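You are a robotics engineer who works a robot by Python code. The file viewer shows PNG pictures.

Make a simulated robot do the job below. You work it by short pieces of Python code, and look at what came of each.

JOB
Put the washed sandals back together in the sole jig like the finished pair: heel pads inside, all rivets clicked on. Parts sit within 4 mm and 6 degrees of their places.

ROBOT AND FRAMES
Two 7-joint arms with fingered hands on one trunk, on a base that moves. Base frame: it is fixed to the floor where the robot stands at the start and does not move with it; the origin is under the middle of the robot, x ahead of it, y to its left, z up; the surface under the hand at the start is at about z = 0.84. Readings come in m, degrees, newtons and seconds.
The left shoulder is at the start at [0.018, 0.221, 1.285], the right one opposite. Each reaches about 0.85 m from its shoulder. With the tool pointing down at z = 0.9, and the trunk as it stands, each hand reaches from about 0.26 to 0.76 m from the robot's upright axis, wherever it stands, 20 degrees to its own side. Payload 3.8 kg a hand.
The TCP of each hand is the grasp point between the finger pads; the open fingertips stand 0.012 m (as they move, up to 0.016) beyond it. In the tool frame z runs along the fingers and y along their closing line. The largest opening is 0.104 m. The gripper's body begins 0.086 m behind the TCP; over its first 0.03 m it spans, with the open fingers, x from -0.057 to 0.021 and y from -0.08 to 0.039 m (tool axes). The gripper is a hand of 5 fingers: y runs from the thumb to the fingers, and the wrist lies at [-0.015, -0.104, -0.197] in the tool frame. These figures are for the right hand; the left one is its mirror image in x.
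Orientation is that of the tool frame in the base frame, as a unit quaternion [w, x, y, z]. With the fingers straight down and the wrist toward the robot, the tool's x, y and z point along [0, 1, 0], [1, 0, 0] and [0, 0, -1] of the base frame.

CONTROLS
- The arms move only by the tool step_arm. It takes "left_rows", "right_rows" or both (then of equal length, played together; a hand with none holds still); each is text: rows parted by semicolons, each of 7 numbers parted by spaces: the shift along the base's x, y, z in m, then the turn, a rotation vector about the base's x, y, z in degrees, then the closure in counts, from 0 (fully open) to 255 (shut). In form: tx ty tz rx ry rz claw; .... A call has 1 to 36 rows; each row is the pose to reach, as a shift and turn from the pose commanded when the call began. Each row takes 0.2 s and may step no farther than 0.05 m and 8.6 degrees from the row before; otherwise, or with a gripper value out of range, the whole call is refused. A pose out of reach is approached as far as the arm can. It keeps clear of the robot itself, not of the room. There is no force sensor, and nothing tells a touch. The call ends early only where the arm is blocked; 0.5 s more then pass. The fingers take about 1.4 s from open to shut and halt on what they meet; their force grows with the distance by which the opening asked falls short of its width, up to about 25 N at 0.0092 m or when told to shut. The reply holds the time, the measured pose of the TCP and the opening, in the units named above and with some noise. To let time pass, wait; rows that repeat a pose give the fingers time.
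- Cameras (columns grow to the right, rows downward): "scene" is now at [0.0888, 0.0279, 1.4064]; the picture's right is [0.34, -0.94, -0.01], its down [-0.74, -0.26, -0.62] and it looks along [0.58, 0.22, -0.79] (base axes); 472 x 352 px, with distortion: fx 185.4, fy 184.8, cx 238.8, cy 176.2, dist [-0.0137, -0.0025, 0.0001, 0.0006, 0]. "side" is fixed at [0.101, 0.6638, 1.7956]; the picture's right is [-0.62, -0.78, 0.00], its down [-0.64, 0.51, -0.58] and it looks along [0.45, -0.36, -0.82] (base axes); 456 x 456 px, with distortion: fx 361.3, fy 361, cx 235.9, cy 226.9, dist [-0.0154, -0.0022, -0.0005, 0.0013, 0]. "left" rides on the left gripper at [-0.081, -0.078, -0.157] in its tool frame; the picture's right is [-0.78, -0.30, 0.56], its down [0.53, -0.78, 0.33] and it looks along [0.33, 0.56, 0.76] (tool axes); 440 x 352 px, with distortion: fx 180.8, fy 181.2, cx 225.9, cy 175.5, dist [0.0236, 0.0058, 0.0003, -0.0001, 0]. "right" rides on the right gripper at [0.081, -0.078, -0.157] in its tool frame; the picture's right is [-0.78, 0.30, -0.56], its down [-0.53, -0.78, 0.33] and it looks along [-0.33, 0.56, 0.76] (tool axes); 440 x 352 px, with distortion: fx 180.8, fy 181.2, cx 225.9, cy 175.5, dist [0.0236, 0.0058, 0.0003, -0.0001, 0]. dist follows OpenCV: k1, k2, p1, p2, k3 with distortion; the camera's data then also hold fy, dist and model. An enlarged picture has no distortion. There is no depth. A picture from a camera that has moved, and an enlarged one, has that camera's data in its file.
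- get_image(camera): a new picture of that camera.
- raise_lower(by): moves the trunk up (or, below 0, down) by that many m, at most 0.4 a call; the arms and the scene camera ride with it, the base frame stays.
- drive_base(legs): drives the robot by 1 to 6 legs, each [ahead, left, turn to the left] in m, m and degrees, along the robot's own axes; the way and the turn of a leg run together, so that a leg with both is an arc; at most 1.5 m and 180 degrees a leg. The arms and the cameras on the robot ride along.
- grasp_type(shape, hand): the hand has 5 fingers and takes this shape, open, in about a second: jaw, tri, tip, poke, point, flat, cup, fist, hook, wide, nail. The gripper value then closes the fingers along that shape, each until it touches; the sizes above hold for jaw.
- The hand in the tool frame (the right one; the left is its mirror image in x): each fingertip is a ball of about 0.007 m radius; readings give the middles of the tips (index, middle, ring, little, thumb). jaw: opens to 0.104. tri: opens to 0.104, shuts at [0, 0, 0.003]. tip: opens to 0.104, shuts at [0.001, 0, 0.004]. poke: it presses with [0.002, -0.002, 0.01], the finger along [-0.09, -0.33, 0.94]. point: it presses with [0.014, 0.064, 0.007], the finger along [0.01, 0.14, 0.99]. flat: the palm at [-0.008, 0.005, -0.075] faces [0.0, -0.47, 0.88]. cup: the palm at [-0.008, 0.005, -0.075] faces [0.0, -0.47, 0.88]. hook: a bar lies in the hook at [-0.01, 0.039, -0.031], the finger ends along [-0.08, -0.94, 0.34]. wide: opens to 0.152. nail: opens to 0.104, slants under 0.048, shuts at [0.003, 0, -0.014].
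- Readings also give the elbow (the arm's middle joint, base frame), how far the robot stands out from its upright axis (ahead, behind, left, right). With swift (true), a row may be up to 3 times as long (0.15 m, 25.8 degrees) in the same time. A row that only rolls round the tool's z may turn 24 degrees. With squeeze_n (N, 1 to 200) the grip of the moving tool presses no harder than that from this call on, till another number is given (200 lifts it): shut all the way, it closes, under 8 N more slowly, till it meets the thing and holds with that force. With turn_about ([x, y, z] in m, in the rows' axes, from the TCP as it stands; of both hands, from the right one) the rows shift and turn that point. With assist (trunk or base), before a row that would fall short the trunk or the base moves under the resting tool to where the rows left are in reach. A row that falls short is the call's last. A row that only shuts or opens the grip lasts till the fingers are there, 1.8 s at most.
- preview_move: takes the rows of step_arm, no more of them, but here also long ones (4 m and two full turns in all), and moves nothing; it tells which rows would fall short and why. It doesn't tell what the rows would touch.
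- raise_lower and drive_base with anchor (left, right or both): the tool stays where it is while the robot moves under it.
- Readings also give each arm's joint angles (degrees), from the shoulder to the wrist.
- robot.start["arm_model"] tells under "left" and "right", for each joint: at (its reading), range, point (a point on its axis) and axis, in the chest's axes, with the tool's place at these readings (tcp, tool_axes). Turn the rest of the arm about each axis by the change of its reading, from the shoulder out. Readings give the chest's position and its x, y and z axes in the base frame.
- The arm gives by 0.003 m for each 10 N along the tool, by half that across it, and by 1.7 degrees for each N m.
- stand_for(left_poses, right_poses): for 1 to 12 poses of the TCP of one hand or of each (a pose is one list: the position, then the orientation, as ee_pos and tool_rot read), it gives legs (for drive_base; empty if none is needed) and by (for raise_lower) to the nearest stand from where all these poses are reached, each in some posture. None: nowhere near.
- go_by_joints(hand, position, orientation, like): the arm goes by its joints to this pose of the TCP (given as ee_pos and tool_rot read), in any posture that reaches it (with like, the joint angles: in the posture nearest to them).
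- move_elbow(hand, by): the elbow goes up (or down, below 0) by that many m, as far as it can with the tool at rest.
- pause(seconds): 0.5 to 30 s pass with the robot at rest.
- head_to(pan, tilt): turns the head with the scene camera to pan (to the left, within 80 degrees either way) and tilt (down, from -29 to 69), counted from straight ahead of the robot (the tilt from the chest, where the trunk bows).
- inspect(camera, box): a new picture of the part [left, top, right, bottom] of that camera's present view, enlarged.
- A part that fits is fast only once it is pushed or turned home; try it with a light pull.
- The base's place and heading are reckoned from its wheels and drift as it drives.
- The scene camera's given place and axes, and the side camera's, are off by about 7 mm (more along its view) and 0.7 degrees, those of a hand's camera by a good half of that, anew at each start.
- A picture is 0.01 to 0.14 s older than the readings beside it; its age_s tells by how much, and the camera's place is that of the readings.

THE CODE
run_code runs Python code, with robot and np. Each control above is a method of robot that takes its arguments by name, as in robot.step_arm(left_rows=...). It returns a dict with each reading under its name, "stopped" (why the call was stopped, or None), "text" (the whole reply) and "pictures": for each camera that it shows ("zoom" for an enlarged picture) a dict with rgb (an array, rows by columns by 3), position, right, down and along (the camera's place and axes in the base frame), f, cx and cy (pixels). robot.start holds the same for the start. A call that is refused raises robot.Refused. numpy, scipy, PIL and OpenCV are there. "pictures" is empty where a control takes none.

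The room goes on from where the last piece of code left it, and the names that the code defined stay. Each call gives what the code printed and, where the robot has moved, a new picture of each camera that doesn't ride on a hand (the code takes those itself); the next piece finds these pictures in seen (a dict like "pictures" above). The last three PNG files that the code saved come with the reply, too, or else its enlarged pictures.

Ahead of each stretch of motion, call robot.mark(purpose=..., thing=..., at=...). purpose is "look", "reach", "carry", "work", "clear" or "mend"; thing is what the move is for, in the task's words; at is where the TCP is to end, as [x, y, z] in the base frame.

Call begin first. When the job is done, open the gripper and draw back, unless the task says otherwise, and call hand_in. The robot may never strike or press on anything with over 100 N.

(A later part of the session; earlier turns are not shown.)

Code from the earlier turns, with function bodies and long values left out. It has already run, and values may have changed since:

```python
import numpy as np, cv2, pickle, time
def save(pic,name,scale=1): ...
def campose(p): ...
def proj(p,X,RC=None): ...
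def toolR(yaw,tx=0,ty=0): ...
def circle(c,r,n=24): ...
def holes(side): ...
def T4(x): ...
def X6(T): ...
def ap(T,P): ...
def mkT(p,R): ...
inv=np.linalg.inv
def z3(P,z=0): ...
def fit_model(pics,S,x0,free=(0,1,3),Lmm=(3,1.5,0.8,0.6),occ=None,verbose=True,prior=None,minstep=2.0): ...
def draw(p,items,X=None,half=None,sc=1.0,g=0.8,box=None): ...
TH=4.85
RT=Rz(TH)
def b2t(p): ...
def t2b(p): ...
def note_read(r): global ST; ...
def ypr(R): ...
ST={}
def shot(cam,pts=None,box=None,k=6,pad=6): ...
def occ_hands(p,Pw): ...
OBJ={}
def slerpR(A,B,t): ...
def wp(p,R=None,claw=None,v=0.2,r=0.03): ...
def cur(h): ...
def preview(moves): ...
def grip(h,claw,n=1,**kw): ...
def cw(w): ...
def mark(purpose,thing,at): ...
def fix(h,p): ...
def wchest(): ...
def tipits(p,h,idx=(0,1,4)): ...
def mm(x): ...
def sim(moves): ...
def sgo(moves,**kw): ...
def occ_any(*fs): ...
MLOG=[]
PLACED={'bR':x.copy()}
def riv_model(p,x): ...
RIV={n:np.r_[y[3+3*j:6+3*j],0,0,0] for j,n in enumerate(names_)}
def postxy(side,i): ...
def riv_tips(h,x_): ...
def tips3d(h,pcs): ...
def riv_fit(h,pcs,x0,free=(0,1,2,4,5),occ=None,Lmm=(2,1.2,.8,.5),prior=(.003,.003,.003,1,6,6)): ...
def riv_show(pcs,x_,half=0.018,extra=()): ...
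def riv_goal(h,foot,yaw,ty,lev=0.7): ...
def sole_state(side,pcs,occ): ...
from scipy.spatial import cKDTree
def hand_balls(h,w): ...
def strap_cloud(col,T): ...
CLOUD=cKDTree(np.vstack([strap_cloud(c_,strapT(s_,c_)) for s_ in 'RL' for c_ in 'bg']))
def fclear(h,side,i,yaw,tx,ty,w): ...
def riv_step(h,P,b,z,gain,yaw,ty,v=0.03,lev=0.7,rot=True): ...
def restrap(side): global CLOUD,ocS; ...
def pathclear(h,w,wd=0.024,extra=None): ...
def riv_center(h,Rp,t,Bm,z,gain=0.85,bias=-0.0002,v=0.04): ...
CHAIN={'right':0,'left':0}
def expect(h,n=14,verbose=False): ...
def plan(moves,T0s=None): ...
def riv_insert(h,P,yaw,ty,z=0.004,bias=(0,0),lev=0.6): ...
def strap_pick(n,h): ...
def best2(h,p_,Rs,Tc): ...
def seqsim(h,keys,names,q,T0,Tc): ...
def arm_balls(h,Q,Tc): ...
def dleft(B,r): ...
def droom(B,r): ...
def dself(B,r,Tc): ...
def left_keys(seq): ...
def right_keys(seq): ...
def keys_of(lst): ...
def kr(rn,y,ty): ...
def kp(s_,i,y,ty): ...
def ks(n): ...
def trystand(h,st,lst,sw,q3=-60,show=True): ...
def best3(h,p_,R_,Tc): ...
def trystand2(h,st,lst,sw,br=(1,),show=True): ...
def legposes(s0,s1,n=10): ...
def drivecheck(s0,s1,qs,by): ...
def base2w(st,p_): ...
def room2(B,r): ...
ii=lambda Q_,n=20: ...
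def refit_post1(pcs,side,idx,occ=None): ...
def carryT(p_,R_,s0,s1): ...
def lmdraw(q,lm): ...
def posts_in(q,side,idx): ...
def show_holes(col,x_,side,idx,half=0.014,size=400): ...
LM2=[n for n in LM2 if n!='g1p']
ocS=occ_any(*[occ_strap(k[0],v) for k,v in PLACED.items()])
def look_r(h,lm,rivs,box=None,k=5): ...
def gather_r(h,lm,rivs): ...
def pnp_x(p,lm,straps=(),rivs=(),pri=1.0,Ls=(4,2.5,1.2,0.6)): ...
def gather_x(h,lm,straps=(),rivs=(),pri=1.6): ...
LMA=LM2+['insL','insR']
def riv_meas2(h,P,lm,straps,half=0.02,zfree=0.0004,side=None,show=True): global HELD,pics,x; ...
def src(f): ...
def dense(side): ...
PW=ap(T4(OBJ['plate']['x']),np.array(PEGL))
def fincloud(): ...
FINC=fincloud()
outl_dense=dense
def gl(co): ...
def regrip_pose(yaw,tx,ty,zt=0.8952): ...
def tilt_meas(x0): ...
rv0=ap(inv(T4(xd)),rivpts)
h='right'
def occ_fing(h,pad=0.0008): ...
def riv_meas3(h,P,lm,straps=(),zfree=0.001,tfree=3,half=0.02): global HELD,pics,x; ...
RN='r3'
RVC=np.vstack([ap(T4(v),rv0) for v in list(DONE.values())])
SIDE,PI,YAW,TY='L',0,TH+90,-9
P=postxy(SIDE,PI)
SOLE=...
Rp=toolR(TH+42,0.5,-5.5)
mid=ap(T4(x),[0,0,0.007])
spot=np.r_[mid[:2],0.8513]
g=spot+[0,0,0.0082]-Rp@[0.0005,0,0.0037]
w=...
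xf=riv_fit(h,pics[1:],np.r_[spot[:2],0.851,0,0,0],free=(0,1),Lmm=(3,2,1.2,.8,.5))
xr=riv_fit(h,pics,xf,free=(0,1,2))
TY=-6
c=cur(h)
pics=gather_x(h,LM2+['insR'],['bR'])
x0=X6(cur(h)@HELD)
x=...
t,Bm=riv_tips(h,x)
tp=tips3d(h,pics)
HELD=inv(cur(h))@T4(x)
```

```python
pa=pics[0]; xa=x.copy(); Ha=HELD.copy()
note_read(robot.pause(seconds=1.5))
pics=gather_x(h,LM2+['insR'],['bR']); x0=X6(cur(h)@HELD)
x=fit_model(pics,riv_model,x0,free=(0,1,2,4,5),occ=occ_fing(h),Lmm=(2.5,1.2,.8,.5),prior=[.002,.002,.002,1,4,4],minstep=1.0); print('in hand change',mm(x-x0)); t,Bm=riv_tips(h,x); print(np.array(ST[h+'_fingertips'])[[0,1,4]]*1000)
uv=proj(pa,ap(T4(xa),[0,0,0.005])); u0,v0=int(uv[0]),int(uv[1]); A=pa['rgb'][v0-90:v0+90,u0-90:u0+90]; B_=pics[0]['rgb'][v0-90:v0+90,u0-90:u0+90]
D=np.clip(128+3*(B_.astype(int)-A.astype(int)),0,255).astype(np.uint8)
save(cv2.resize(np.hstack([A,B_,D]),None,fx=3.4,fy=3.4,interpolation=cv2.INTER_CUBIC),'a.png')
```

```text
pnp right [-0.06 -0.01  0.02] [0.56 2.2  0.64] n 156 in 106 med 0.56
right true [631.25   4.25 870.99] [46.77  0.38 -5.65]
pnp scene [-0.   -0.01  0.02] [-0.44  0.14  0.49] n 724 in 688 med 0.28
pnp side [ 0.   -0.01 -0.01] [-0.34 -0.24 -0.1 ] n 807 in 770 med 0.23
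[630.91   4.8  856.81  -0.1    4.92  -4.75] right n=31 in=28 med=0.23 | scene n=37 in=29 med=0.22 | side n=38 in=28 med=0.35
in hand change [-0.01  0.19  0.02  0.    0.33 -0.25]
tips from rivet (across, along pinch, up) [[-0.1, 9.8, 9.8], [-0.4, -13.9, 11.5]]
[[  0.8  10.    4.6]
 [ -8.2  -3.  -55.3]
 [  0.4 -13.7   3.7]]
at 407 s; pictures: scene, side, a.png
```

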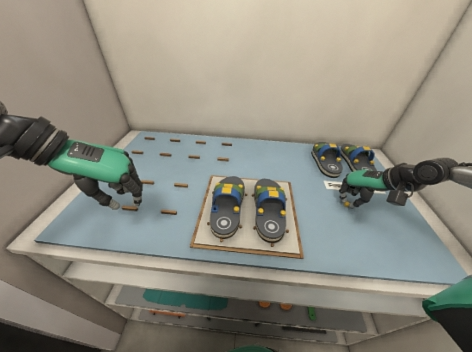

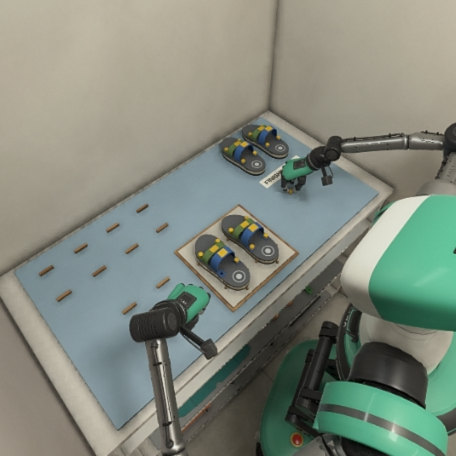

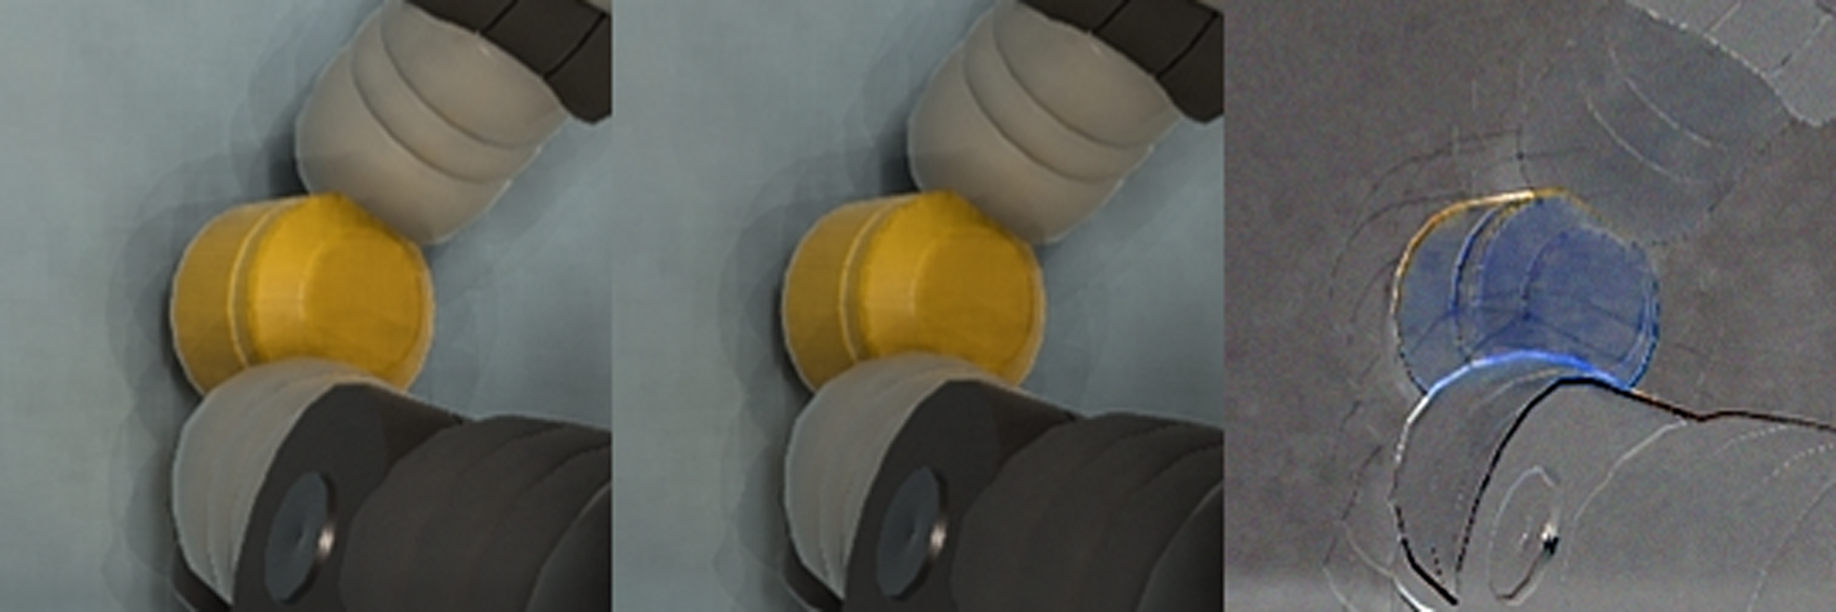

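```python
HELD=inv(cur(h))@T4(x); c=cur(h); TY=-7.5
for yw in(84,88,92): print(yw,[fclear('right','L',0,yw,tx,ty,0.024) for tx in(0,5) for ty in(-6,-7.5)])
YAW=TH+89
p1,R1=riv_goal(h,P+[0,0,0.0135],YAW,TY,lev=0.65); print(ypr(R1)-[TH,0,0],np.degrees((R1@HELD[:3,2])[:2]@RT[:2,:2]))
w=[wp(c[:3,3]+t2b([0.003,0.03,0.05]),slerpR(c[:3,:3],R1,0.08),None,v=0.1,r=0.025),wp(t2b([0.615,0.10,0.970]),slerpR(c[:3,:3],R1,0.45),None,v=0.17,r=0.04),wp(t2b([0.560,0.285,0.973]),slerpR(c[:3,:3],R1,0.9),None,v=0.18,r=0.04),wp(np.r_[(p1+t2b([-0.014,0,0]))[:2],0.957],R1,None,v=0.13,r=0.02),wp(p1+t2b([-0.002,0,0.012]),R1,None,v=0.09,r=0.006),wp(p1,R1,None,v=0.045)]
pathclear(h,w,0.012,np.vstack([FINC,RVC])); sim({h:w}); preview({h:w})
pl=plan({h:w})[h][1]
print('rivet clear',[round(float(min(SOLE.query(ap(mkT(r_[0],r_[1])@HELD,rv0))[0].min(),CLOUD.query(ap(mkT(r_[0],r_[1])@HELD,rv0))[0].min())*1000)) for r_ in pl])
```

```text
84 ['3.5 m1', '4.1 m1', '5.1 m1', '5.7 m1']
88 ['3.9 m1', '4.5 m1', '5.7 m1', '6.2 m1']
92 ['4.3 m1', '4.8 m1', '5.5 t1', '6.5 t1']
[89.3065  4.6852 -6.2295] [-0.7246 -2.5253]
clear [87.6, 93.7, 103.8, 118.2, 116.0, 94.4, 77.5, 60.3, 37.7, 23.5, 24.1, 35.5, 28.1, 18.6, 20.9, 20.8, 11.2, 6.9, 6.1, 6.0]
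[[631, -48, 875], [631, -39, 889], [632, -29, 905], [631, -12, 921], [627, 15, 935], [623, 45, 947], [618, 75, 959], [612, 107, 968], [603, 140, 971], [593, 174, 971], [583, 207, 972], [573, 241, 972], [563, 272, 972], [552, 298, 969], [541, 321, 963], [533, 339, 953], [538, 343, 937], [542, 343, 924], [543, 343, 917], [544, 343, 915]]
sim right 20 rows q [ 73.  49. -66. 115.  75. -68.  -7.] sw 75 cl min 0.031 end 0.104 jm min 21 end 29 d 0.385
20 rows: every row is in reach
rivet clear [185, 176, 165, 151, 127, 104, 83, 63, 38, 21, 20, 37, 31, 18, 15, 20, 12, 8, 6, 6]
at 407 s; pictures: scene, side
```

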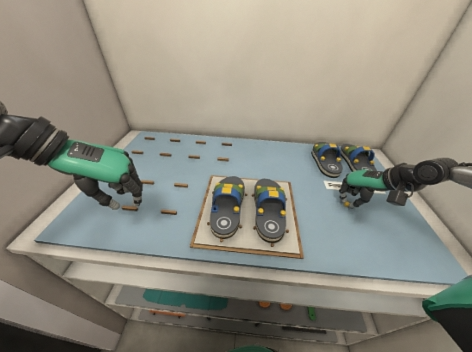

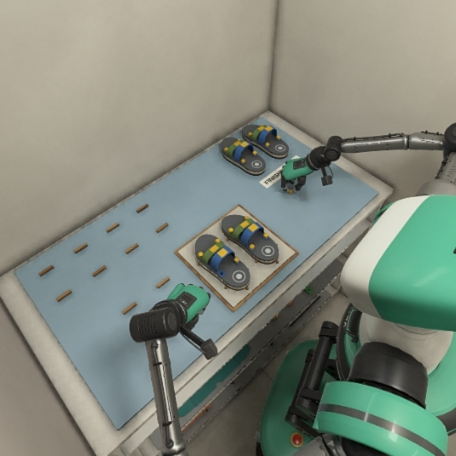

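```python
CHAIN[h]=0
sgo({h:w})
print(np.array(ST[h+'_fingertips'])[[0,1,4]]*1000)
b=riv_meas3(h,P,LMA,zfree=0.002,tfree=3)
```

```text
sim right 20 rows q [ 73.  49. -66. 115.  75. -68.  -7.] sw 75 cl min 0.031 end 0.104 jm min 21 end 29 d 0.385
right 20 rows; off [-1.  -1.2 -1.1] [ 0.05  0.08 -0.12]
right p [513.3 374.  913.7] ypr [92.99  4.6  -6.18] w 0.0 tip q [ 75.  50. -69. 115.  76. -66.  -7.] E [ 0.466 -0.074  1.077] cl 0.112
t 411.3 base [0.0638, 0.2407, 25.7] chest [0.0717, 0.2421, 1.1527] out [0.527, 0.373, 0.512, 0.497]
[[  2.    3.6   3.2]
 [ -9.   -4.2 -51.7]
 [ -0.3  -6.7   2.7]]
pnp right [0.16 0.06 0.08] [1.73 1.46 0.01] n 279 in 246 med 0.26
right true [512.44 386.02 913.86] [94.1   4.42 -6.12]
pnp scene [0.01 0.02 0.1 ] [-0.42  0.3   0.38] n 451 in 434 med 0.18
pnp side [ 0.   -0.   -0.01] [-0.34 -0.08 -0.06] n 547 in 539 med 0.19
[512.87 382.33 899.72  47.23   2.11  -2.42] right n=5 in=3 med=0.48 | scene n=8 in=6 med=0.38 | side n=1 in=1 med=0.43
in hand change [ 0.88 -2.83  0.02  0.    0.47 -0.08] predicted foot [-0.44 -1.3  12.06]
foot from seat (u,v,z) [ 0.2  -4.19 12.08] axis [-0.4 -3.2]
now off its mean by [-0.2 -1.4 -1.4] n 14
tips from rivet (across, along pinch, up) [[0.6, 7.0, 9.6], [0.4, -3.2, 11.9]]
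at 411 s; pictures: scene, side, a.png
```

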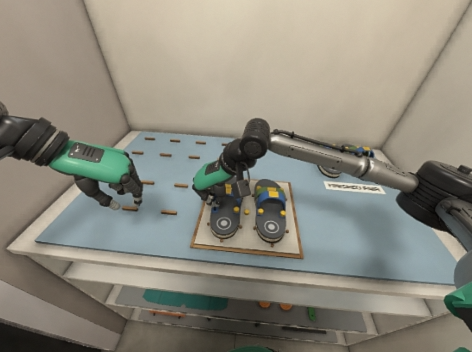

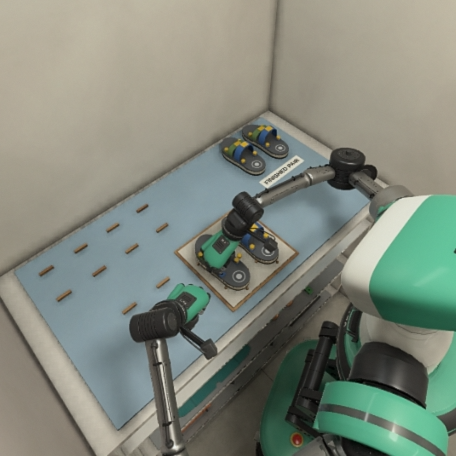

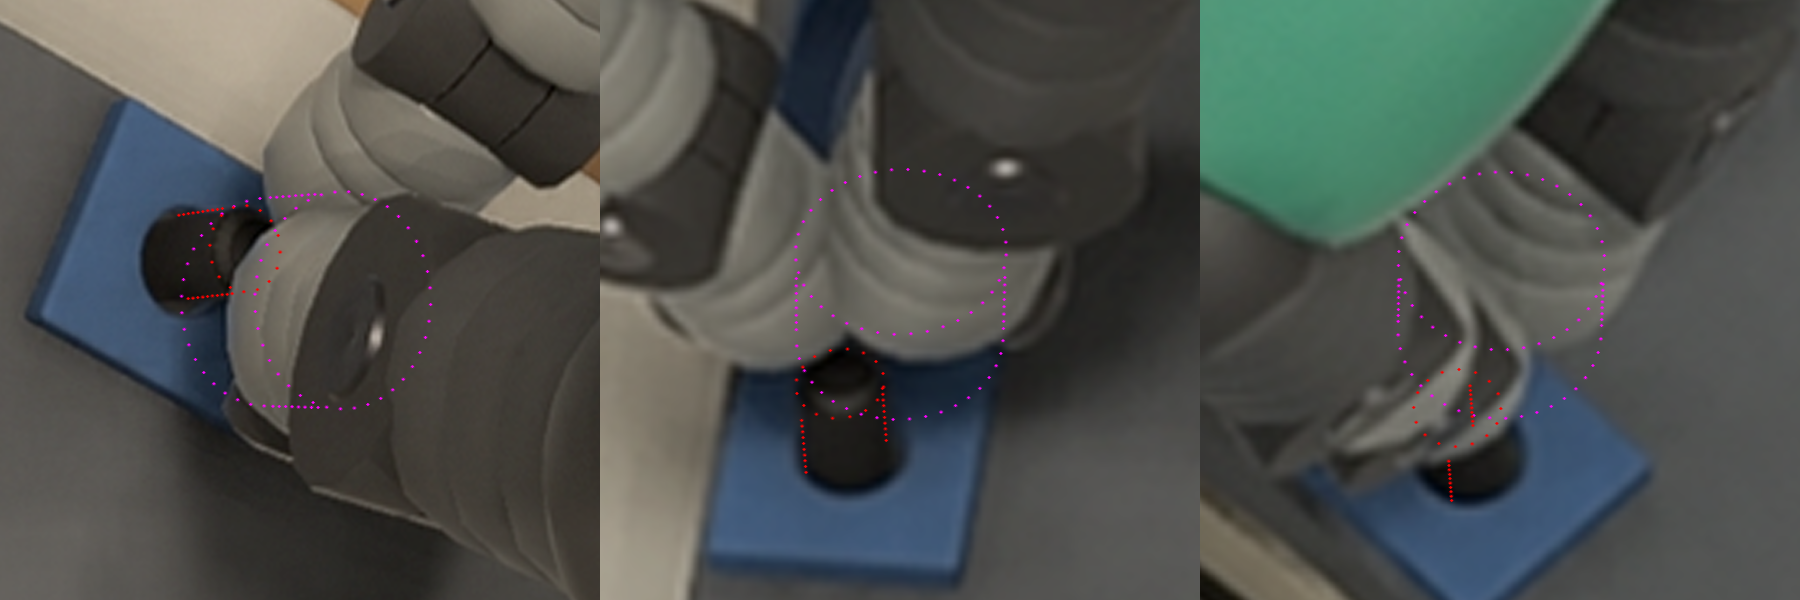

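```python
X=t2b([0.56,0.25,0.865])
out=[]
for q in pics:
    h_=0.07*q['f']/np.linalg.norm(q['Cc']-X); out.append(cv2.resize(draw(q,[],X=X,half=h_,sc=330/h_),(660,660)))
save(np.hstack(out),'a.png')
save(cv2.resize(pics[0]['rgb'],None,fx=0.7,fy=0.7),'b.png')
```

```text
at 411 s; pictures: a.png, b.png
```

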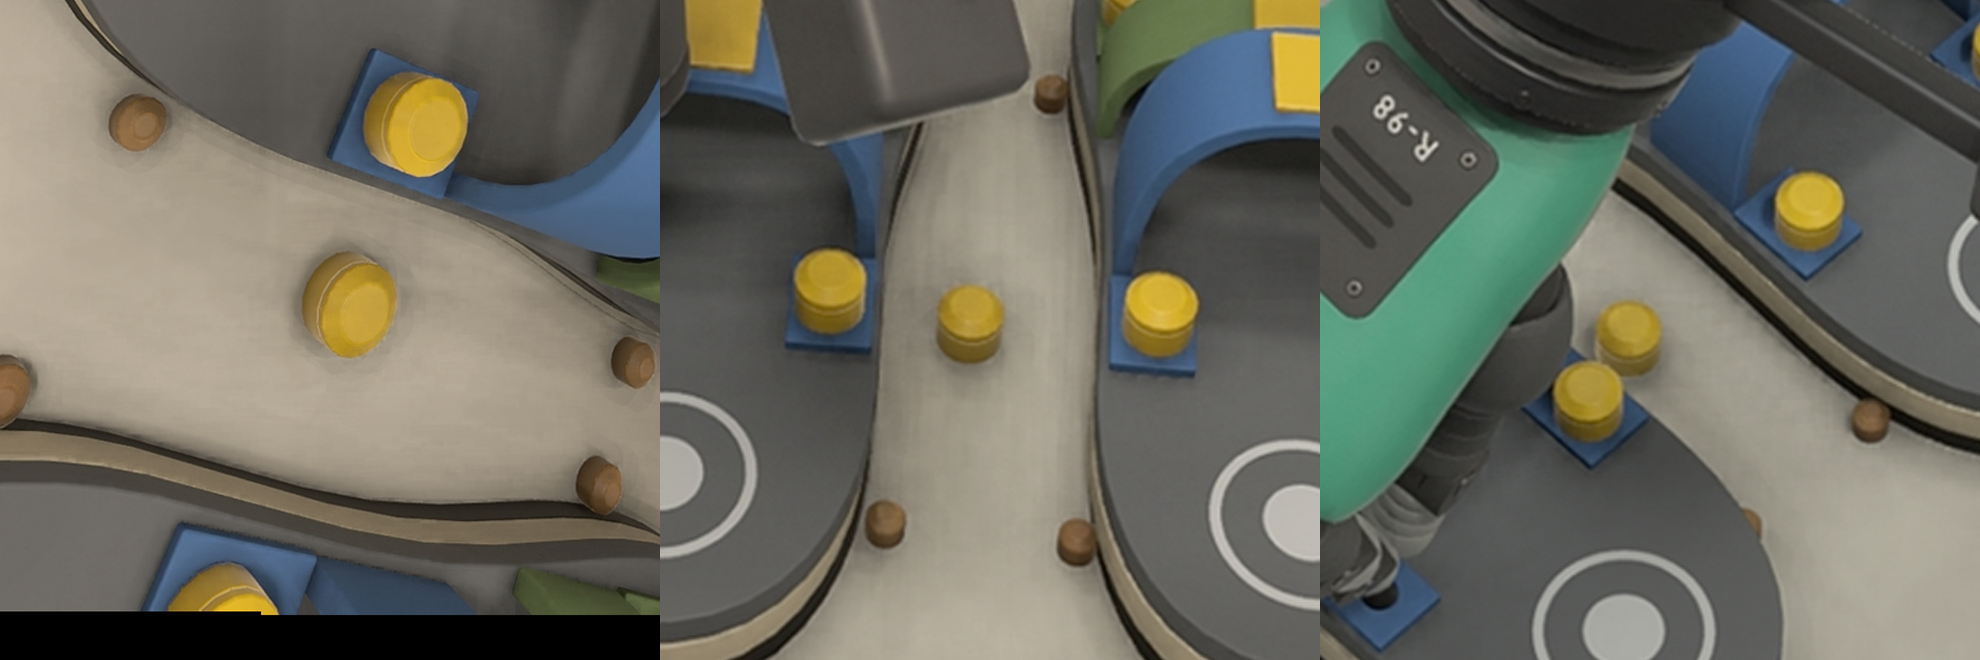

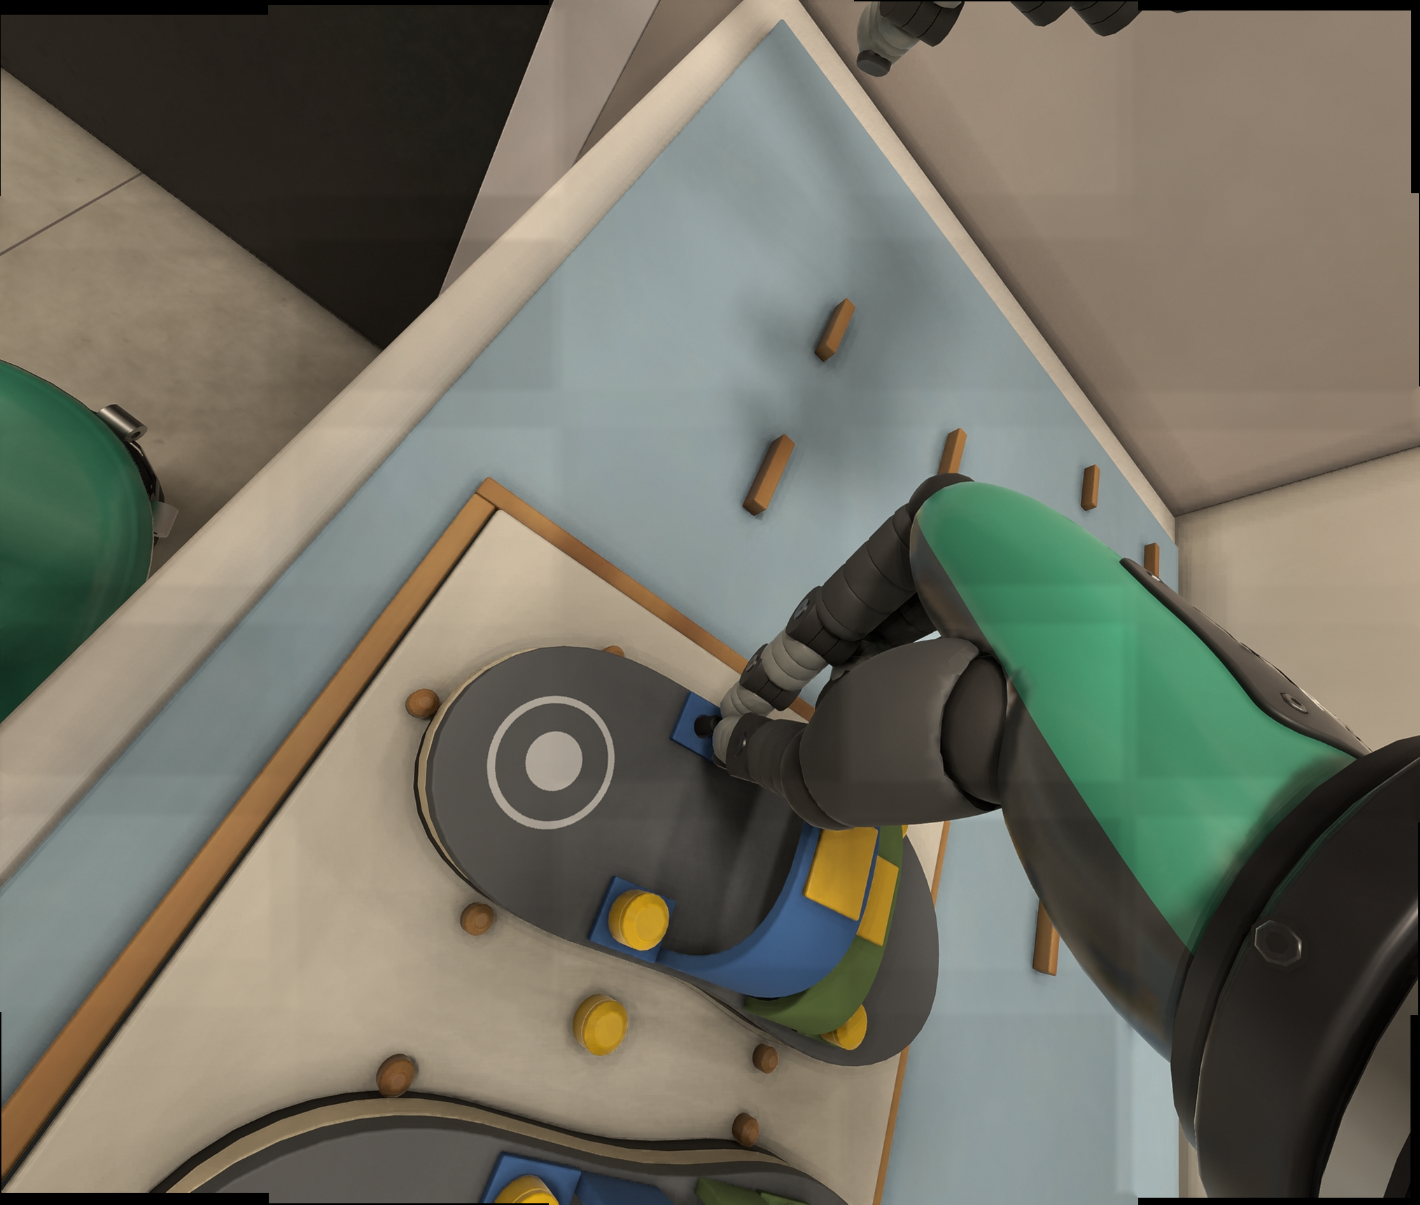

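```python
x0=np.r_[t2b([0.558,0.254,0.8583]),0,0,0]
xr=fit_model(pics,riv_model,x0,free=(0,1,2),occ=occ_hands,Lmm=(4,2,1.2,.8,.5)); print(b2t(xr[:3])*1000); RIV['r3']=xr.copy()
for s_ in 'LR': xi,d=sole_state(s_,pics,ocS); print(s_,b2t(xi[:3])*1000,xi[3]-TH)
def obstacles():
    pts=[strap_cloud(k[0],T4(v)) for k,v in PLACED.items()]
    for s_ in 'RL':
        o=outl_dense(s_)[::3]; T=T4(OBJ['ins'+s_]['x'])
        for z_ in np.arange(-0.026,0.0001,0.002): pts.append(ap(T,z3(o,z_)))
        for f in np.arange(0.1,1,0.05): pts.append(ap(T,z3(o.mean(0)+(o-o.mean(0))*f,0)))
        for i in range(4):
            if (s_,i)!=('L',0): pts.append(postxy(s_,i)+rv0)
            pts.append(np.array([postxy(s_,i)+t2b([a_,b_,0]) for a_ in np.linspace(-.01,.01,8) for b_ in np.linspace(-.009,.009,8)]))
    for p_ in PW: pts+=[circle(p_-[0,0,z_],0.004,10)[0] for z_ in(0,0.003)]
    return cKDTree(np.vstack(pts))
OBS=obstacles()
def hb2(h,w):
    B,Rr,N=hand_balls(h,w); sx=1 if h=='right' else -1
    ex=[((x_*sx,y_,z_),0.016) for x_ in(-0.042,-0.02,0.005) for y_ in(-0.03,0,0.022) for z_ in(-0.09,-0.11)]
    return np.vstack([B,[e_[0] for e_ in ex]]),np.r_[Rr,[e_[1] for e_ in ex]],N+['palm']*len(ex)
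res=[]
for yaw in range(-30,51,5):
  for ty in range(-26,1,2):
    R=toolR(TH+yaw,0,ty); p_=xr[:3]+[0,0,0.0092]-R@[0.0007,0,0.0035]; o=[]
    for wd in(0.011,0.020):
        B,Rr,N=hb2('right',wd); d_=OBS.query(B@R.T+p_)[0]-Rr; o.append((d_.min()*1000,N[d_.argmin()]))
    res.append((min(o),yaw,ty))
res.sort(reverse=True)
for r_ in res[:14]: print('%.1f %s'%r_[0],r_[1:])
```

```text
[538.77 300.96 858.84   0.     0.     0.  ] right n=69 in=59 med=0.28 | scene n=70 in=69 med=0.16 | side n=64 in=51 med=0.29
[562.291  254.3318 858.8421]
[515.2  356.61 884.65   5.61   0.03   0.03] right n=134 in=102 med=0.27 | scene n=93 in=90 med=0.17 | side n=154 in=149 med=0.14
insole at the posts moved [[0.1, 0.0, -0.0], [0.1, 0.0, -0.0], [0.1, -0.0, -0.1], [0.1, -0.0, -0.1]]
L [543.5022 311.7739 884.6456] 0.7639212043276133
[528.35 234.84 884.39   4.88   0.08  -0.01] right n=85 in=78 med=0.27 | scene n=206 in=199 med=0.11 | side n=70 in=70 med=0.35
insole at the posts moved [[0.1, -0.0, -0.2], [0.2, -0.0, -0.2], [0.1, -0.0, -0.1], [0.2, -0.0, -0.2]]
R [546.3158 189.3317 884.3871] 0.030437393007179736
1.1 i1 (0, -14)
0.9 l0 (-5, -14)
0.6 t1 (-5, -16)
-0.0 i0 (0, -16)
-0.1 l0 (0, -12)
-0.2 t1 (-5, -18)
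-0.3 i1 (5, -12)
-0.9 l1 (5, -10)
-1.0 t1 (-5, -20)
-1.0 t1 (-10, -14)
-1.4 i0 (5, -14)
-1.4 i0 (0, -18)
-1.5 i1 (10, -10)
-1.5 l0 (-5, -12)
at 411 s; pictures: none, as the robot has not moved
```

```python
def obstacles2(shiftR):
    pts=[strap_cloud(k[0],T4(v))+(shiftR if k[1]=='R' else 0) for k,v in PLACED.items()]
    for s_ in 'RL':
        sh=shiftR if s_=='R' else 0; o=outl_dense(s_)[::3]; T=T4(OBJ['ins'+s_]['x'])
        for z_ in np.arange(-0.026,0.0001,0.002): pts.append(ap(T,z3(o,z_))+sh)
        for f in np.arange(0.1,1,0.05): pts.append(ap(T,z3(o.mean(0)+(o-o.mean(0))*f,0))+sh)
        for i in range(4):
            if (s_,i)!=('L',0): pts.append(postxy(s_,i)+rv0+sh)
            pts.append(np.array([postxy(s_,i)+t2b([a_,b_,0]) for a_ in np.linspace(-.01,.01,8) for b_ in np.linspace(-.009,.009,8)])+sh)
    for p_ in PW: pts+=[circle(p_-[0,0,z_],0.004,10)[0] for z_ in(0,0.003)]
    return cKDTree(np.vstack(pts))
OBS2=obstacles2(t2b([-0.0015,-0.0025,0]))
def chan(h_,K,pos,yaw,tx,ty,ws=(0.011,0.020)):
    sx=1 if h_=='right' else -1; R=toolR(TH+yaw,tx,ty); p_=pos+[0,0,0.0092]-R@[0.0007*sx,0,0.0035]; o=[]
    for wd in ws:
        B,Rr,N=hb2(h_,wd); W=B@R.T+p_; d_=K.query(W)[0]-Rr; side=b2t(W)[:,1]>0.25
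        o+=[(d_[m].min()*1000,np.array(N)[m][d_[m].argmin()],nm) for m,nm in((side,'L'),(~side,'R')) if m.any()]
    return sorted(o)
for h_,K,nm in(('right',OBS2,'eased'),('left',OBS,'now'),('left',OBS2,'eased')):
    res=[]; sg=-1 if h_=='right' else 1
    for yaw in range(-30,31,3):
      for ty in range(0,33,2):
        for tx in(0,):
            o=chan(h_,K,xr[:3],yaw,tx,sg*ty); res.append((o[0][0],yaw,tx,sg*ty,['%.1f %s %s'%a for a in o[:3]]))
    res.sort(reverse=True); print(h_,nm)
    for r_ in res[:5]: print('  ',r_[1:])
```

```text
right eased
   (-3, 0, -14, ['2.2 t1 L', '2.5 t1 L', '3.4 l0 R'])
   (0, 0, -12, ['1.8 l0 R', '1.8 l0 R', '2.2 i1 L'])
   (-3, 0, -16, ['1.4 i0 L', '1.4 i0 L', '5.8 l0 R'])
   (0, 0, -14, ['1.1 i1 L', '1.4 i0 L', '4.3 l0 R'])
   (-3, 0, -12, ['1.0 l0 R', '1.0 l0 R', '2.9 t1 L'])
left now
   (6, 0, 22, ['3.6 r1 L', '3.6 r1 L', '3.7 i0 R'])
   (3, 0, 20, ['3.1 r1 L', '3.1 r1 L', '3.8 i0 R'])
   (9, 0, 24, ['2.4 t1 R', '3.0 t1 R', '4.0 r1 L'])
   (9, 0, 22, ['2.3 r1 L', '2.3 r1 L', '3.3 t1 R'])
   (0, 0, 18, ['2.3 l0 L', '2.3 l0 L', '3.8 i0 R'])
left eased
   (0, 0, 20, ['4.4 r1 L', '4.4 r1 L', '4.4 i0 R'])
   (3, 0, 22, ['4.2 i0 R', '4.3 i0 R', '4.8 r1 L'])
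   (9, 0, 24, ['4.0 r1 L', '4.0 r1 L', '4.4 t1 R'])
   (6, 0, 24, ['3.9 i0 R', '4.1 i0 R', '5.4 r1 L'])
   (6, 0, 22, ['3.6 r1 L', '3.6 r1 L', '5.6 i0 R'])
at 411 s; pictures: none, as the robot has not moved
```

```python
def ball_overlay(q,h_,wd,X,half,size=800):
    c_=cur(h_); B,Rr,N=hand_balls(h_,wd); W=ap(c_,B); C=campose(q)[1]; pts=[]
    for b_,r_ in zip(W[::3],Rr[::3]):
        v=b_-C; v/=np.linalg.norm(v); e1=np.cross(v,[0,0,1]); e1/=np.linalg.norm(e1); e2=np.cross(v,e1); a=np.linspace(0,2*np.pi,24,endpoint=False)[:,None]
        S=b_+r_*(np.cos(a)*e1+np.sin(a)*e2); d=S-C; L=np.linalg.norm(d,axis=1); d/=L[:,None]; keep=np.ones(len(S),bool)
        for b2,r2 in zip(W,Rr): s=d@(b2-C); keep&=((b2-C)@(b2-C)-s*s)>(r2*0.97)**2
        pts.append(S[keep])
    h2=half*q['f']/np.linalg.norm(q['Cc']-X); return cv2.resize(draw(q,[(np.vstack(pts),(255,0,0))],X=X,half=h2,sc=size/2/h2,g=0.6),(size,size))
Xr=ap(cur('right'),[-0.01,0,-0.04])
ql=shot('left',box=[20,0,440,352],k=5); pnp_x(ql,LMA,['bL','bR']); fix('left',ql)
save(np.hstack([ball_overlay(q,'right',-0.004,Xr,0.075,660) for q in(pics[0],pics[1],ql)]),'a.png')
for yw in(-60,-70,-80,-90): print('left at L0',yw,[fclear('left','L',0,yw,0,ty,0.022) for ty in(18,22,26)])
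for yw in(60,70,80,90): print('right at L0',yw,[fclear('right','L',0,yw,0,ty,0.022) for ty in(-12,-14,-16)])
for h_,K in(('right',[(xr[:3]+t2b([-0.03,0,0.08]),toolR(TH+40,0,-12)),(xr[:3]+[0,0,0.06],toolR(TH-3,0,-14)),(xr[:3]+[0,0,0.013],toolR(TH-3,0,-14)),(t2b([0.515,0.27,0.91]),toolR(TH+10,0,-14)),(postxy('L',0)+[0,0,0.02],toolR(TH+78,0,-14))]),
            ('left',[(xr[:3]+t2b([-0.03,0.1,0.11]),toolR(TH-30,0,15)),(xr[:3]+[0,0,0.06],toolR(TH+3,0,22)),(xr[:3]+[0,0,0.013],toolR(TH+3,0,22)),(t2b([0.515,0.27,0.91]),toolR(TH-10,0,22)),(postxy('L',0)+[0,0,0.02],toolR(TH-75,0,22))])):
    c_=cur(h_); Q,out=seqsim(h_,K,[None,None,'pick','mid','L0'],ST[h_+'_joint angles'],(c_[:3,3],c_[:3,:3]),wchest()); print(h_); print('\n'.join(out))
```

```text
pnp left [ 0.01 -0.04  0.07] [-0.11  0.82 -0.3 ] n 723 in 666 med 0.25
left at L0 -60 ['-7.5 m1', '-7.3 m0', '-6.2 m0']
left at L0 -70 ['-5.8 m0', '-4.6 m0', '-2.6 m0']
left at L0 -80 ['-2.8 r0', '-1.9 r0', '-1.2 r0']
left at L0 -90 ['-3.0 r0', '-1.9 r0', '-0.0 r0']
right at L0 60 ['2.7 i2', '2.7 i2', '2.7 i2']
right at L0 70 ['5.2 i2', '5.2 i2', '5.1 i2']
right at L0 80 ['6.0 m1', '7.0 m1', '7.6 i2']
right at L0 90 ['6.6 m1', '7.5 m1', '8.5 m1']
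right
pick  [  72   42  -77  121   34 -112   87] sw 78 jm 3(min 0) cl 0.085 err 0.0053 E [ 0.48 -0.04  1.05]
mid   [  74   42  -76  132   37 -114   82] sw 78 jm 1(min 1) cl 0.085 err 0.0000 E [ 0.48 -0.03  1.06]
L0    [ 78  53 -77 124  56 -61  14] sw 82 jm 20(min 1) cl 0.096 err 0.0000 E [ 0.47 -0.08  1.09]
left
pick  [ 77  -9 -86  84  26 -99  60] sw 77 jm 14(min 12) cl 0.041 err 0.0000 E [0.32 0.49 1.05]
mid   [  79    2  -84  105   30 -100   53] sw 78 jm 15(min 14) cl 0.094 err 0.0000 E [0.31 0.54 1.05]
L0    [ 82  31 -82 107  74 -52 -29] sw 82 jm 37(min 15) cl 0.098 err 0.0000 E [0.24 0.67 1.08]
at 411 s; pictures: a.png
```

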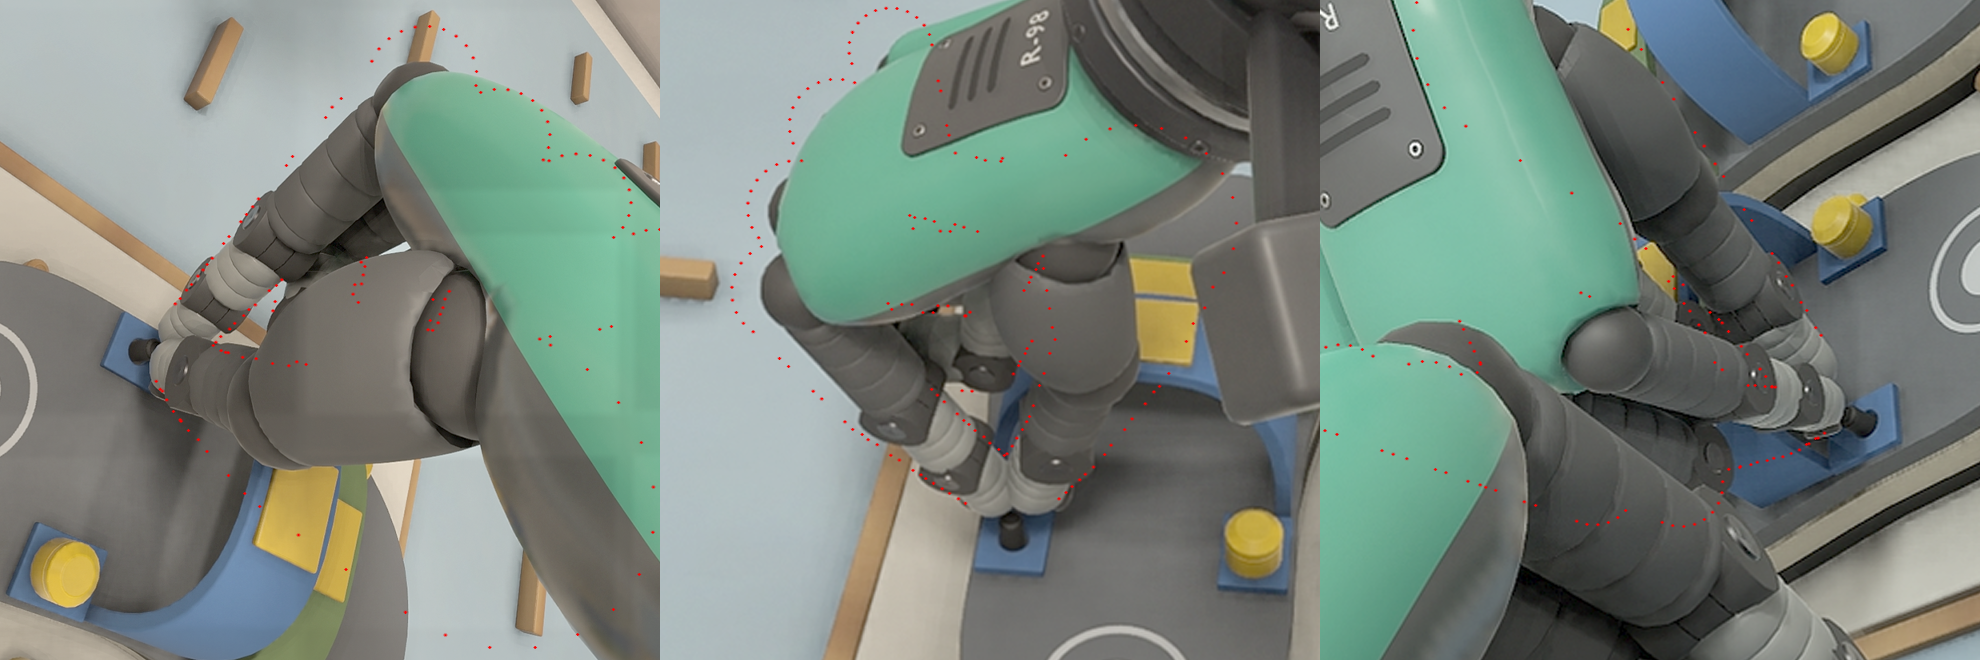

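```python
h='right'; c=cur(h)
xR0=fit_model(pics,riv_model,np.r_[postxy('R',0)+[0,0,0.0006],0,0,0],free=(0,1,2),occ=occ_any(occ_hands,ocS),Lmm=(2,1.2,.8,.5)); print('R0',b2t(xR0[:3])*1000,b2t(postxy('R',0))*1000)
nomR0=ap(T4(OBJ['jigR']['x']),[*holes('R')[0],0]); print('nominal',b2t(nomR0)*1000)
Rq=toolR(TH+89,0,-8); gq=xR0[:3]+[0,0,0.0072]-Rq@[0.0007,0,0.0037]; print(b2t(gq)*1000,fclear('right','R',0,89,0,-8,0.023))
w=[wp(c[:3,3]+t2b([-0.008,0,0.02]),None,cw(0.008),v=0.08,r=0.008),wp(t2b([0.525,0.30,0.948]),Rq,cw(0.02),v=0.15,r=0.02),wp(gq+t2b([-0.012,0.004,0.042]),Rq,cw(0.024),v=0.15,r=0.015),wp(gq+t2b([-0.001,0,0.014]),Rq,cw(0.024),v=0.07,r=0.004),wp(gq+[0,0,0.006],Rq,cw(0.024),v=0.04)]
pl=plan({h:w})[h][1]
print([round(float((OBS.query(hb2(h,0.024)[0]@r_[1].T+r_[0])[0]-hb2(h,0.024)[1]).min()*1000),1) for r_ in pl]); print((b2t([r_[0] for r_ in pl])*1000).round().astype(int).tolist()); sim({h:w})
```

```text
[525.62 263.57 888.39   0.     0.     0.  ] right n=26 in=19 med=0.35 | scene n=72 in=72 med=0.21 | side n=60 in=56 med=0.26
R0 [546.025  218.1886 888.3929] [545.8909 218.2872 887.6628]
nominal [544.5076 216.544  859.4331]
[546.2032 218.1854 899.3543] 4.6 m1
[7.4, 11.7, 18.7, 23.2, 23.4, 24.9, 15.7, 11.7, 8.3, 6.4, 5.9]
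[[542, 342, 918], [538, 342, 929], [531, 323, 940], [527, 297, 946], [529, 270, 945], [532, 242, 943], [536, 223, 936], [541, 220, 924], [545, 218, 913], [546, 218, 907], [546, 218, 905]]
sim right 11 rows q [ 66.  78. -65. 127.  88. -52. -24.] sw 85 cl min 0.087 end 0.089 jm min 14 end 17 d 0.330
at 411 s; pictures: none, as the robot has not moved
```

```python
gq[2]=0.8998; w[-1]=wp(gq,Rq,cw(0.024),v=0.04)
e=expect(h); off=(cur(h)[:3,3]-e[:3,3])*0.5
for w_ in w: w_['p']=w_['p']-off
mark('mend','right sandal',gq)
sgo({h:w}); CHAIN[h]=len(MLOG)-2
LML0=LM2+['insL']
pics=gather_x(h,LML0,['bL']); expect(h,verbose=True)
x=fit_model(pics,riv_model,xR0,free=(0,1,2),occ=occ_any(ocS,occ_fing(h)),Lmm=(2,1.2,.8,.5),minstep=1.0); print(mm(x-xR0)); t,Bm=riv_tips(h,x); riv_show(pics,x,0.03,tipits(pics[0],h,(0,4)))
```

```text
sim right 11 rows q [ 66.  78. -65. 127.  88. -51. -24.] sw 85 cl min 0.088 end 0.090 jm min 14 end 17 d 0.331
right 11 rows; off [ 1.9  1.9 -2.5] [-0.03  0.36  0.03]
right p [526.3 253.8 898.2] ypr [92.78  0.19 -7.69] w 23.0 tip q [ 64.  78. -63. 127.  88. -52. -24.] E [ 0.384 -0.19   1.107] cl 0.083
t 413.9 base [0.0638, 0.2407, 25.7] chest [0.0717, 0.2421, 1.1527] out [0.499, 0.372, 0.512, 0.572]
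pnp right [0.09 0.15 0.03] [-0.09  0.68  0.43] n 338 in 308 med 0.42
right true [526.31 265.24 899.  ] [93.86  0.03 -7.77]
pnp scene [0.   0.01 0.07] [-0.41  0.19  0.32] n 574 in 541 med 0.23
pnp side [-0.   -0.   -0.01] [-0.25 -0.1  -0.05] n 804 in 773 med 0.21
now off its mean by [ 0.2  0.8 -0. ] n 2
[525.31 263.51 888.73   0.     0.     0.  ] right n=68 in=48 med=0.41 | scene n=72 in=72 med=0.24 | side n=63 in=48 med=0.35
[-0.31 -0.06  0.34  0.    0.    0.  ]
tips from rivet (across, along pinch, up) [[-0.8, 20.6, 6.0], [-1.0, -17.6, 7.5]]
at 414 s; pictures: scene, side, a.png
```

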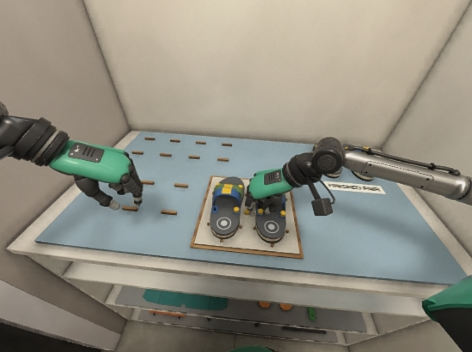

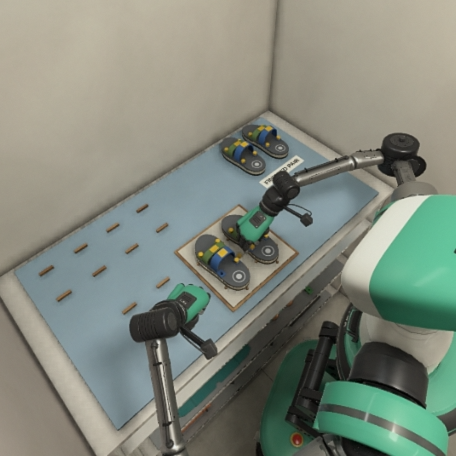

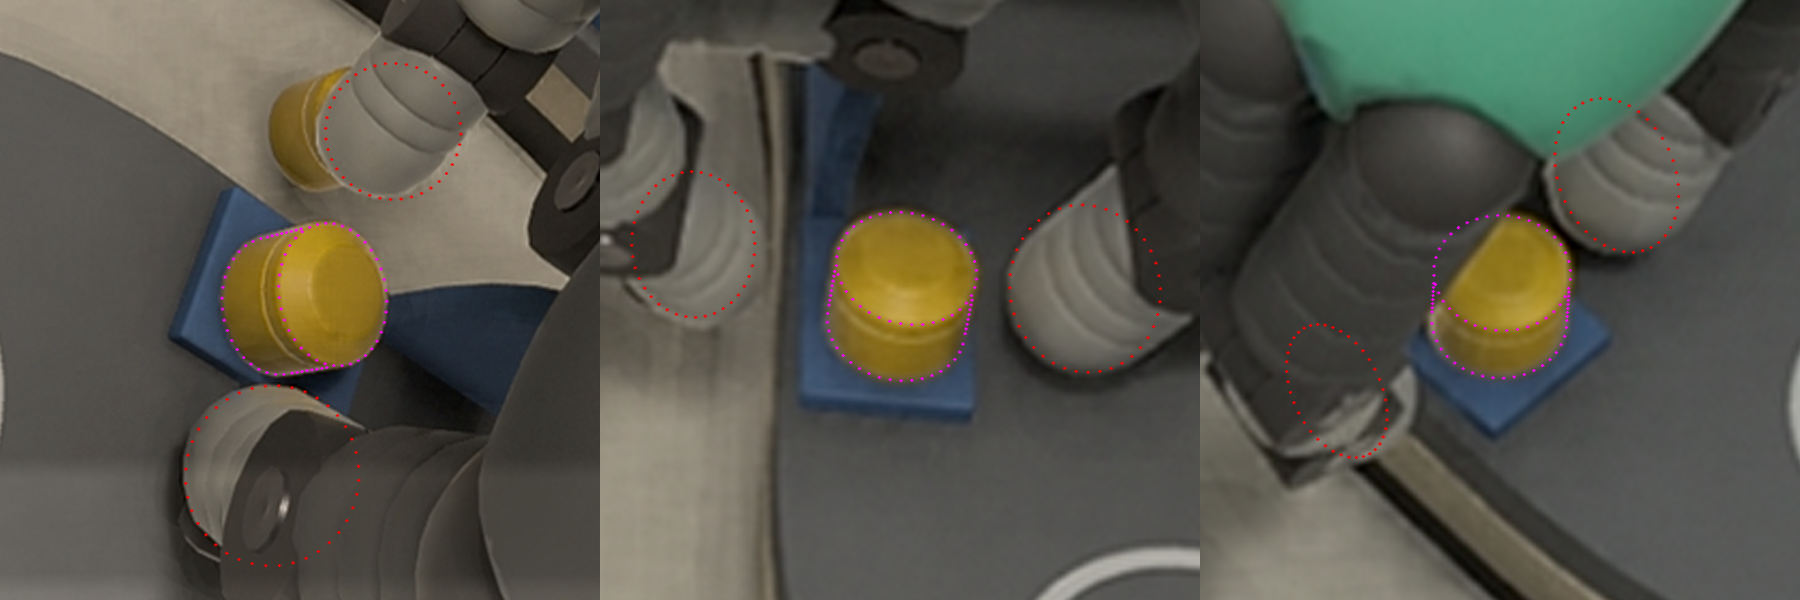

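```python
c=cur(h); p1=c[:3,3]+t2b([-0.0009,-0.0016,0.0005])
sgo({h:[wp(p1,None,255,v=0.02)]},hold=2,squeeze_n=6)
e=expect(h)
sgo({h:[wp(e[:3,3]+t2b([-0.0018,-0.0022,0.0008]),None,None,v=0.008)]})
def stateR():
    global pics,x
    pics=gather_x(h,LML0,['bL']); expect(h,verbose=True); xi,d=sole_state('R',pics,ocS); print('insole',(b2t(xi[:3])*1000).round(1),round(xi[3]-TH,2))
    x=fit_model(pics,riv_model,np.r_[xR0[:3]+d[0],0,0,0],free=(0,1,2),occ=occ_any(ocS,occ_fing(h)),Lmm=(2,1.2,.8,.5),minstep=1.0); print('R0 from nominal',((x[:3]-nomR0)@RT*1000).round(2)[:2]); riv_tips(h,x); riv_show(pics,x,0.03)
    D=ap(T4(xi),z3(np.array([[-0.035,0],[0,0],[0.037,0],[0.085,0]]),0))-ap(T4(OBJ['jigR']['x']),z3(np.array([[-0.035,0],[0,0],[0.037,0],[0.085,0]]),0)); print('heel, origin, middle, front off',(D@RT*1000)[:,:2].round(1).tolist()); return xi
xi=stateR()
```

```text
sim right 4 rows q [ 64.  78. -63. 127.  88. -52. -25.] sw 85 cl min 0.089 end 0.089 jm min 17 end 17 d 0.331
right 6 rows; off [-0.9 -0.1  1.3] [ 0.05 -0.09 -0.07]
right p [524.6 252.1 900.1] ypr [92.7   0.14 -7.79] w 10.8 tip q [ 64.  78. -63. 127.  88. -52. -24.] E [ 0.384 -0.191  1.109] cl 0.081
t 415.9 base [0.0638, 0.2407, 25.7] chest [0.0718, 0.242, 1.1527] out [0.499, 0.373, 0.512, 0.572]
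sim right 4 rows q [ 64.  79. -63. 128.  88. -51. -25.] sw 85 cl min 0.087 end 0.087 jm min 16 end 16 d 0.328
right 4 rows; off [ 0.3 -0.6  1.3] [-0.02 -0.06 -0.03]
right p [524.1 249.2 900.8] ypr [92.68  0.17 -7.84] w 10.2 tip q [ 64.  79. -63. 128.  88. -52. -25.] E [ 0.379 -0.191  1.112] cl 0.079
t 416.8 base [0.0637, 0.2407, 25.7] chest [0.0716, 0.2421, 1.1527] out [0.499, 0.372, 0.512, 0.573]
pnp right [0.17 0.03 0.02] [-0.51  0.83 -0.98] n 339 in 296 med 0.46
right true [523.4  260.84 899.97] [93.85  0.02 -7.8 ]
pnp scene [-0.    0.    0.07] [-0.41  0.25  0.34] n 579 in 542 med 0.23
pnp side [-0.   -0.   -0.01] [-0.24 -0.11 -0.05] n 809 in 776 med 0.21
now off its mean by [-0.2 -0.1 -0.2] n 3
[526.93 232.7  884.69   6.34   0.24   0.09] right n=93 in=72 med=0.27 | scene n=102 in=93 med=0.27 | side n=164 in=112 med=0.32
insole at the posts moved [[-2.0, -2.3, 0.2], [-0.5, -2.1, -0.0], [-2.4, -0.1, 0.1], [-0.7, 0.1, -0.2]]
insole [544.7 187.3 884.7] 1.49
[523.79 261.18 888.36   0.     0.     0.  ] right n=31 in=27 med=0.24 | scene n=34 in=34 med=0.11 | side n=24 in=24 med=0.34
R0 from nominal [-0.51 -0.59]
tips from rivet (across, along pinch, up) [[0.7, 11.8, 7.3], [0.5, -12.5, 8.9]]
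heel, origin, middle, front off [[0.2, -0.6], [0.2, 0.3], [0.1, 1.2], [0.1, 2.3]]
at 417 s; pictures: scene, side, a.png
```

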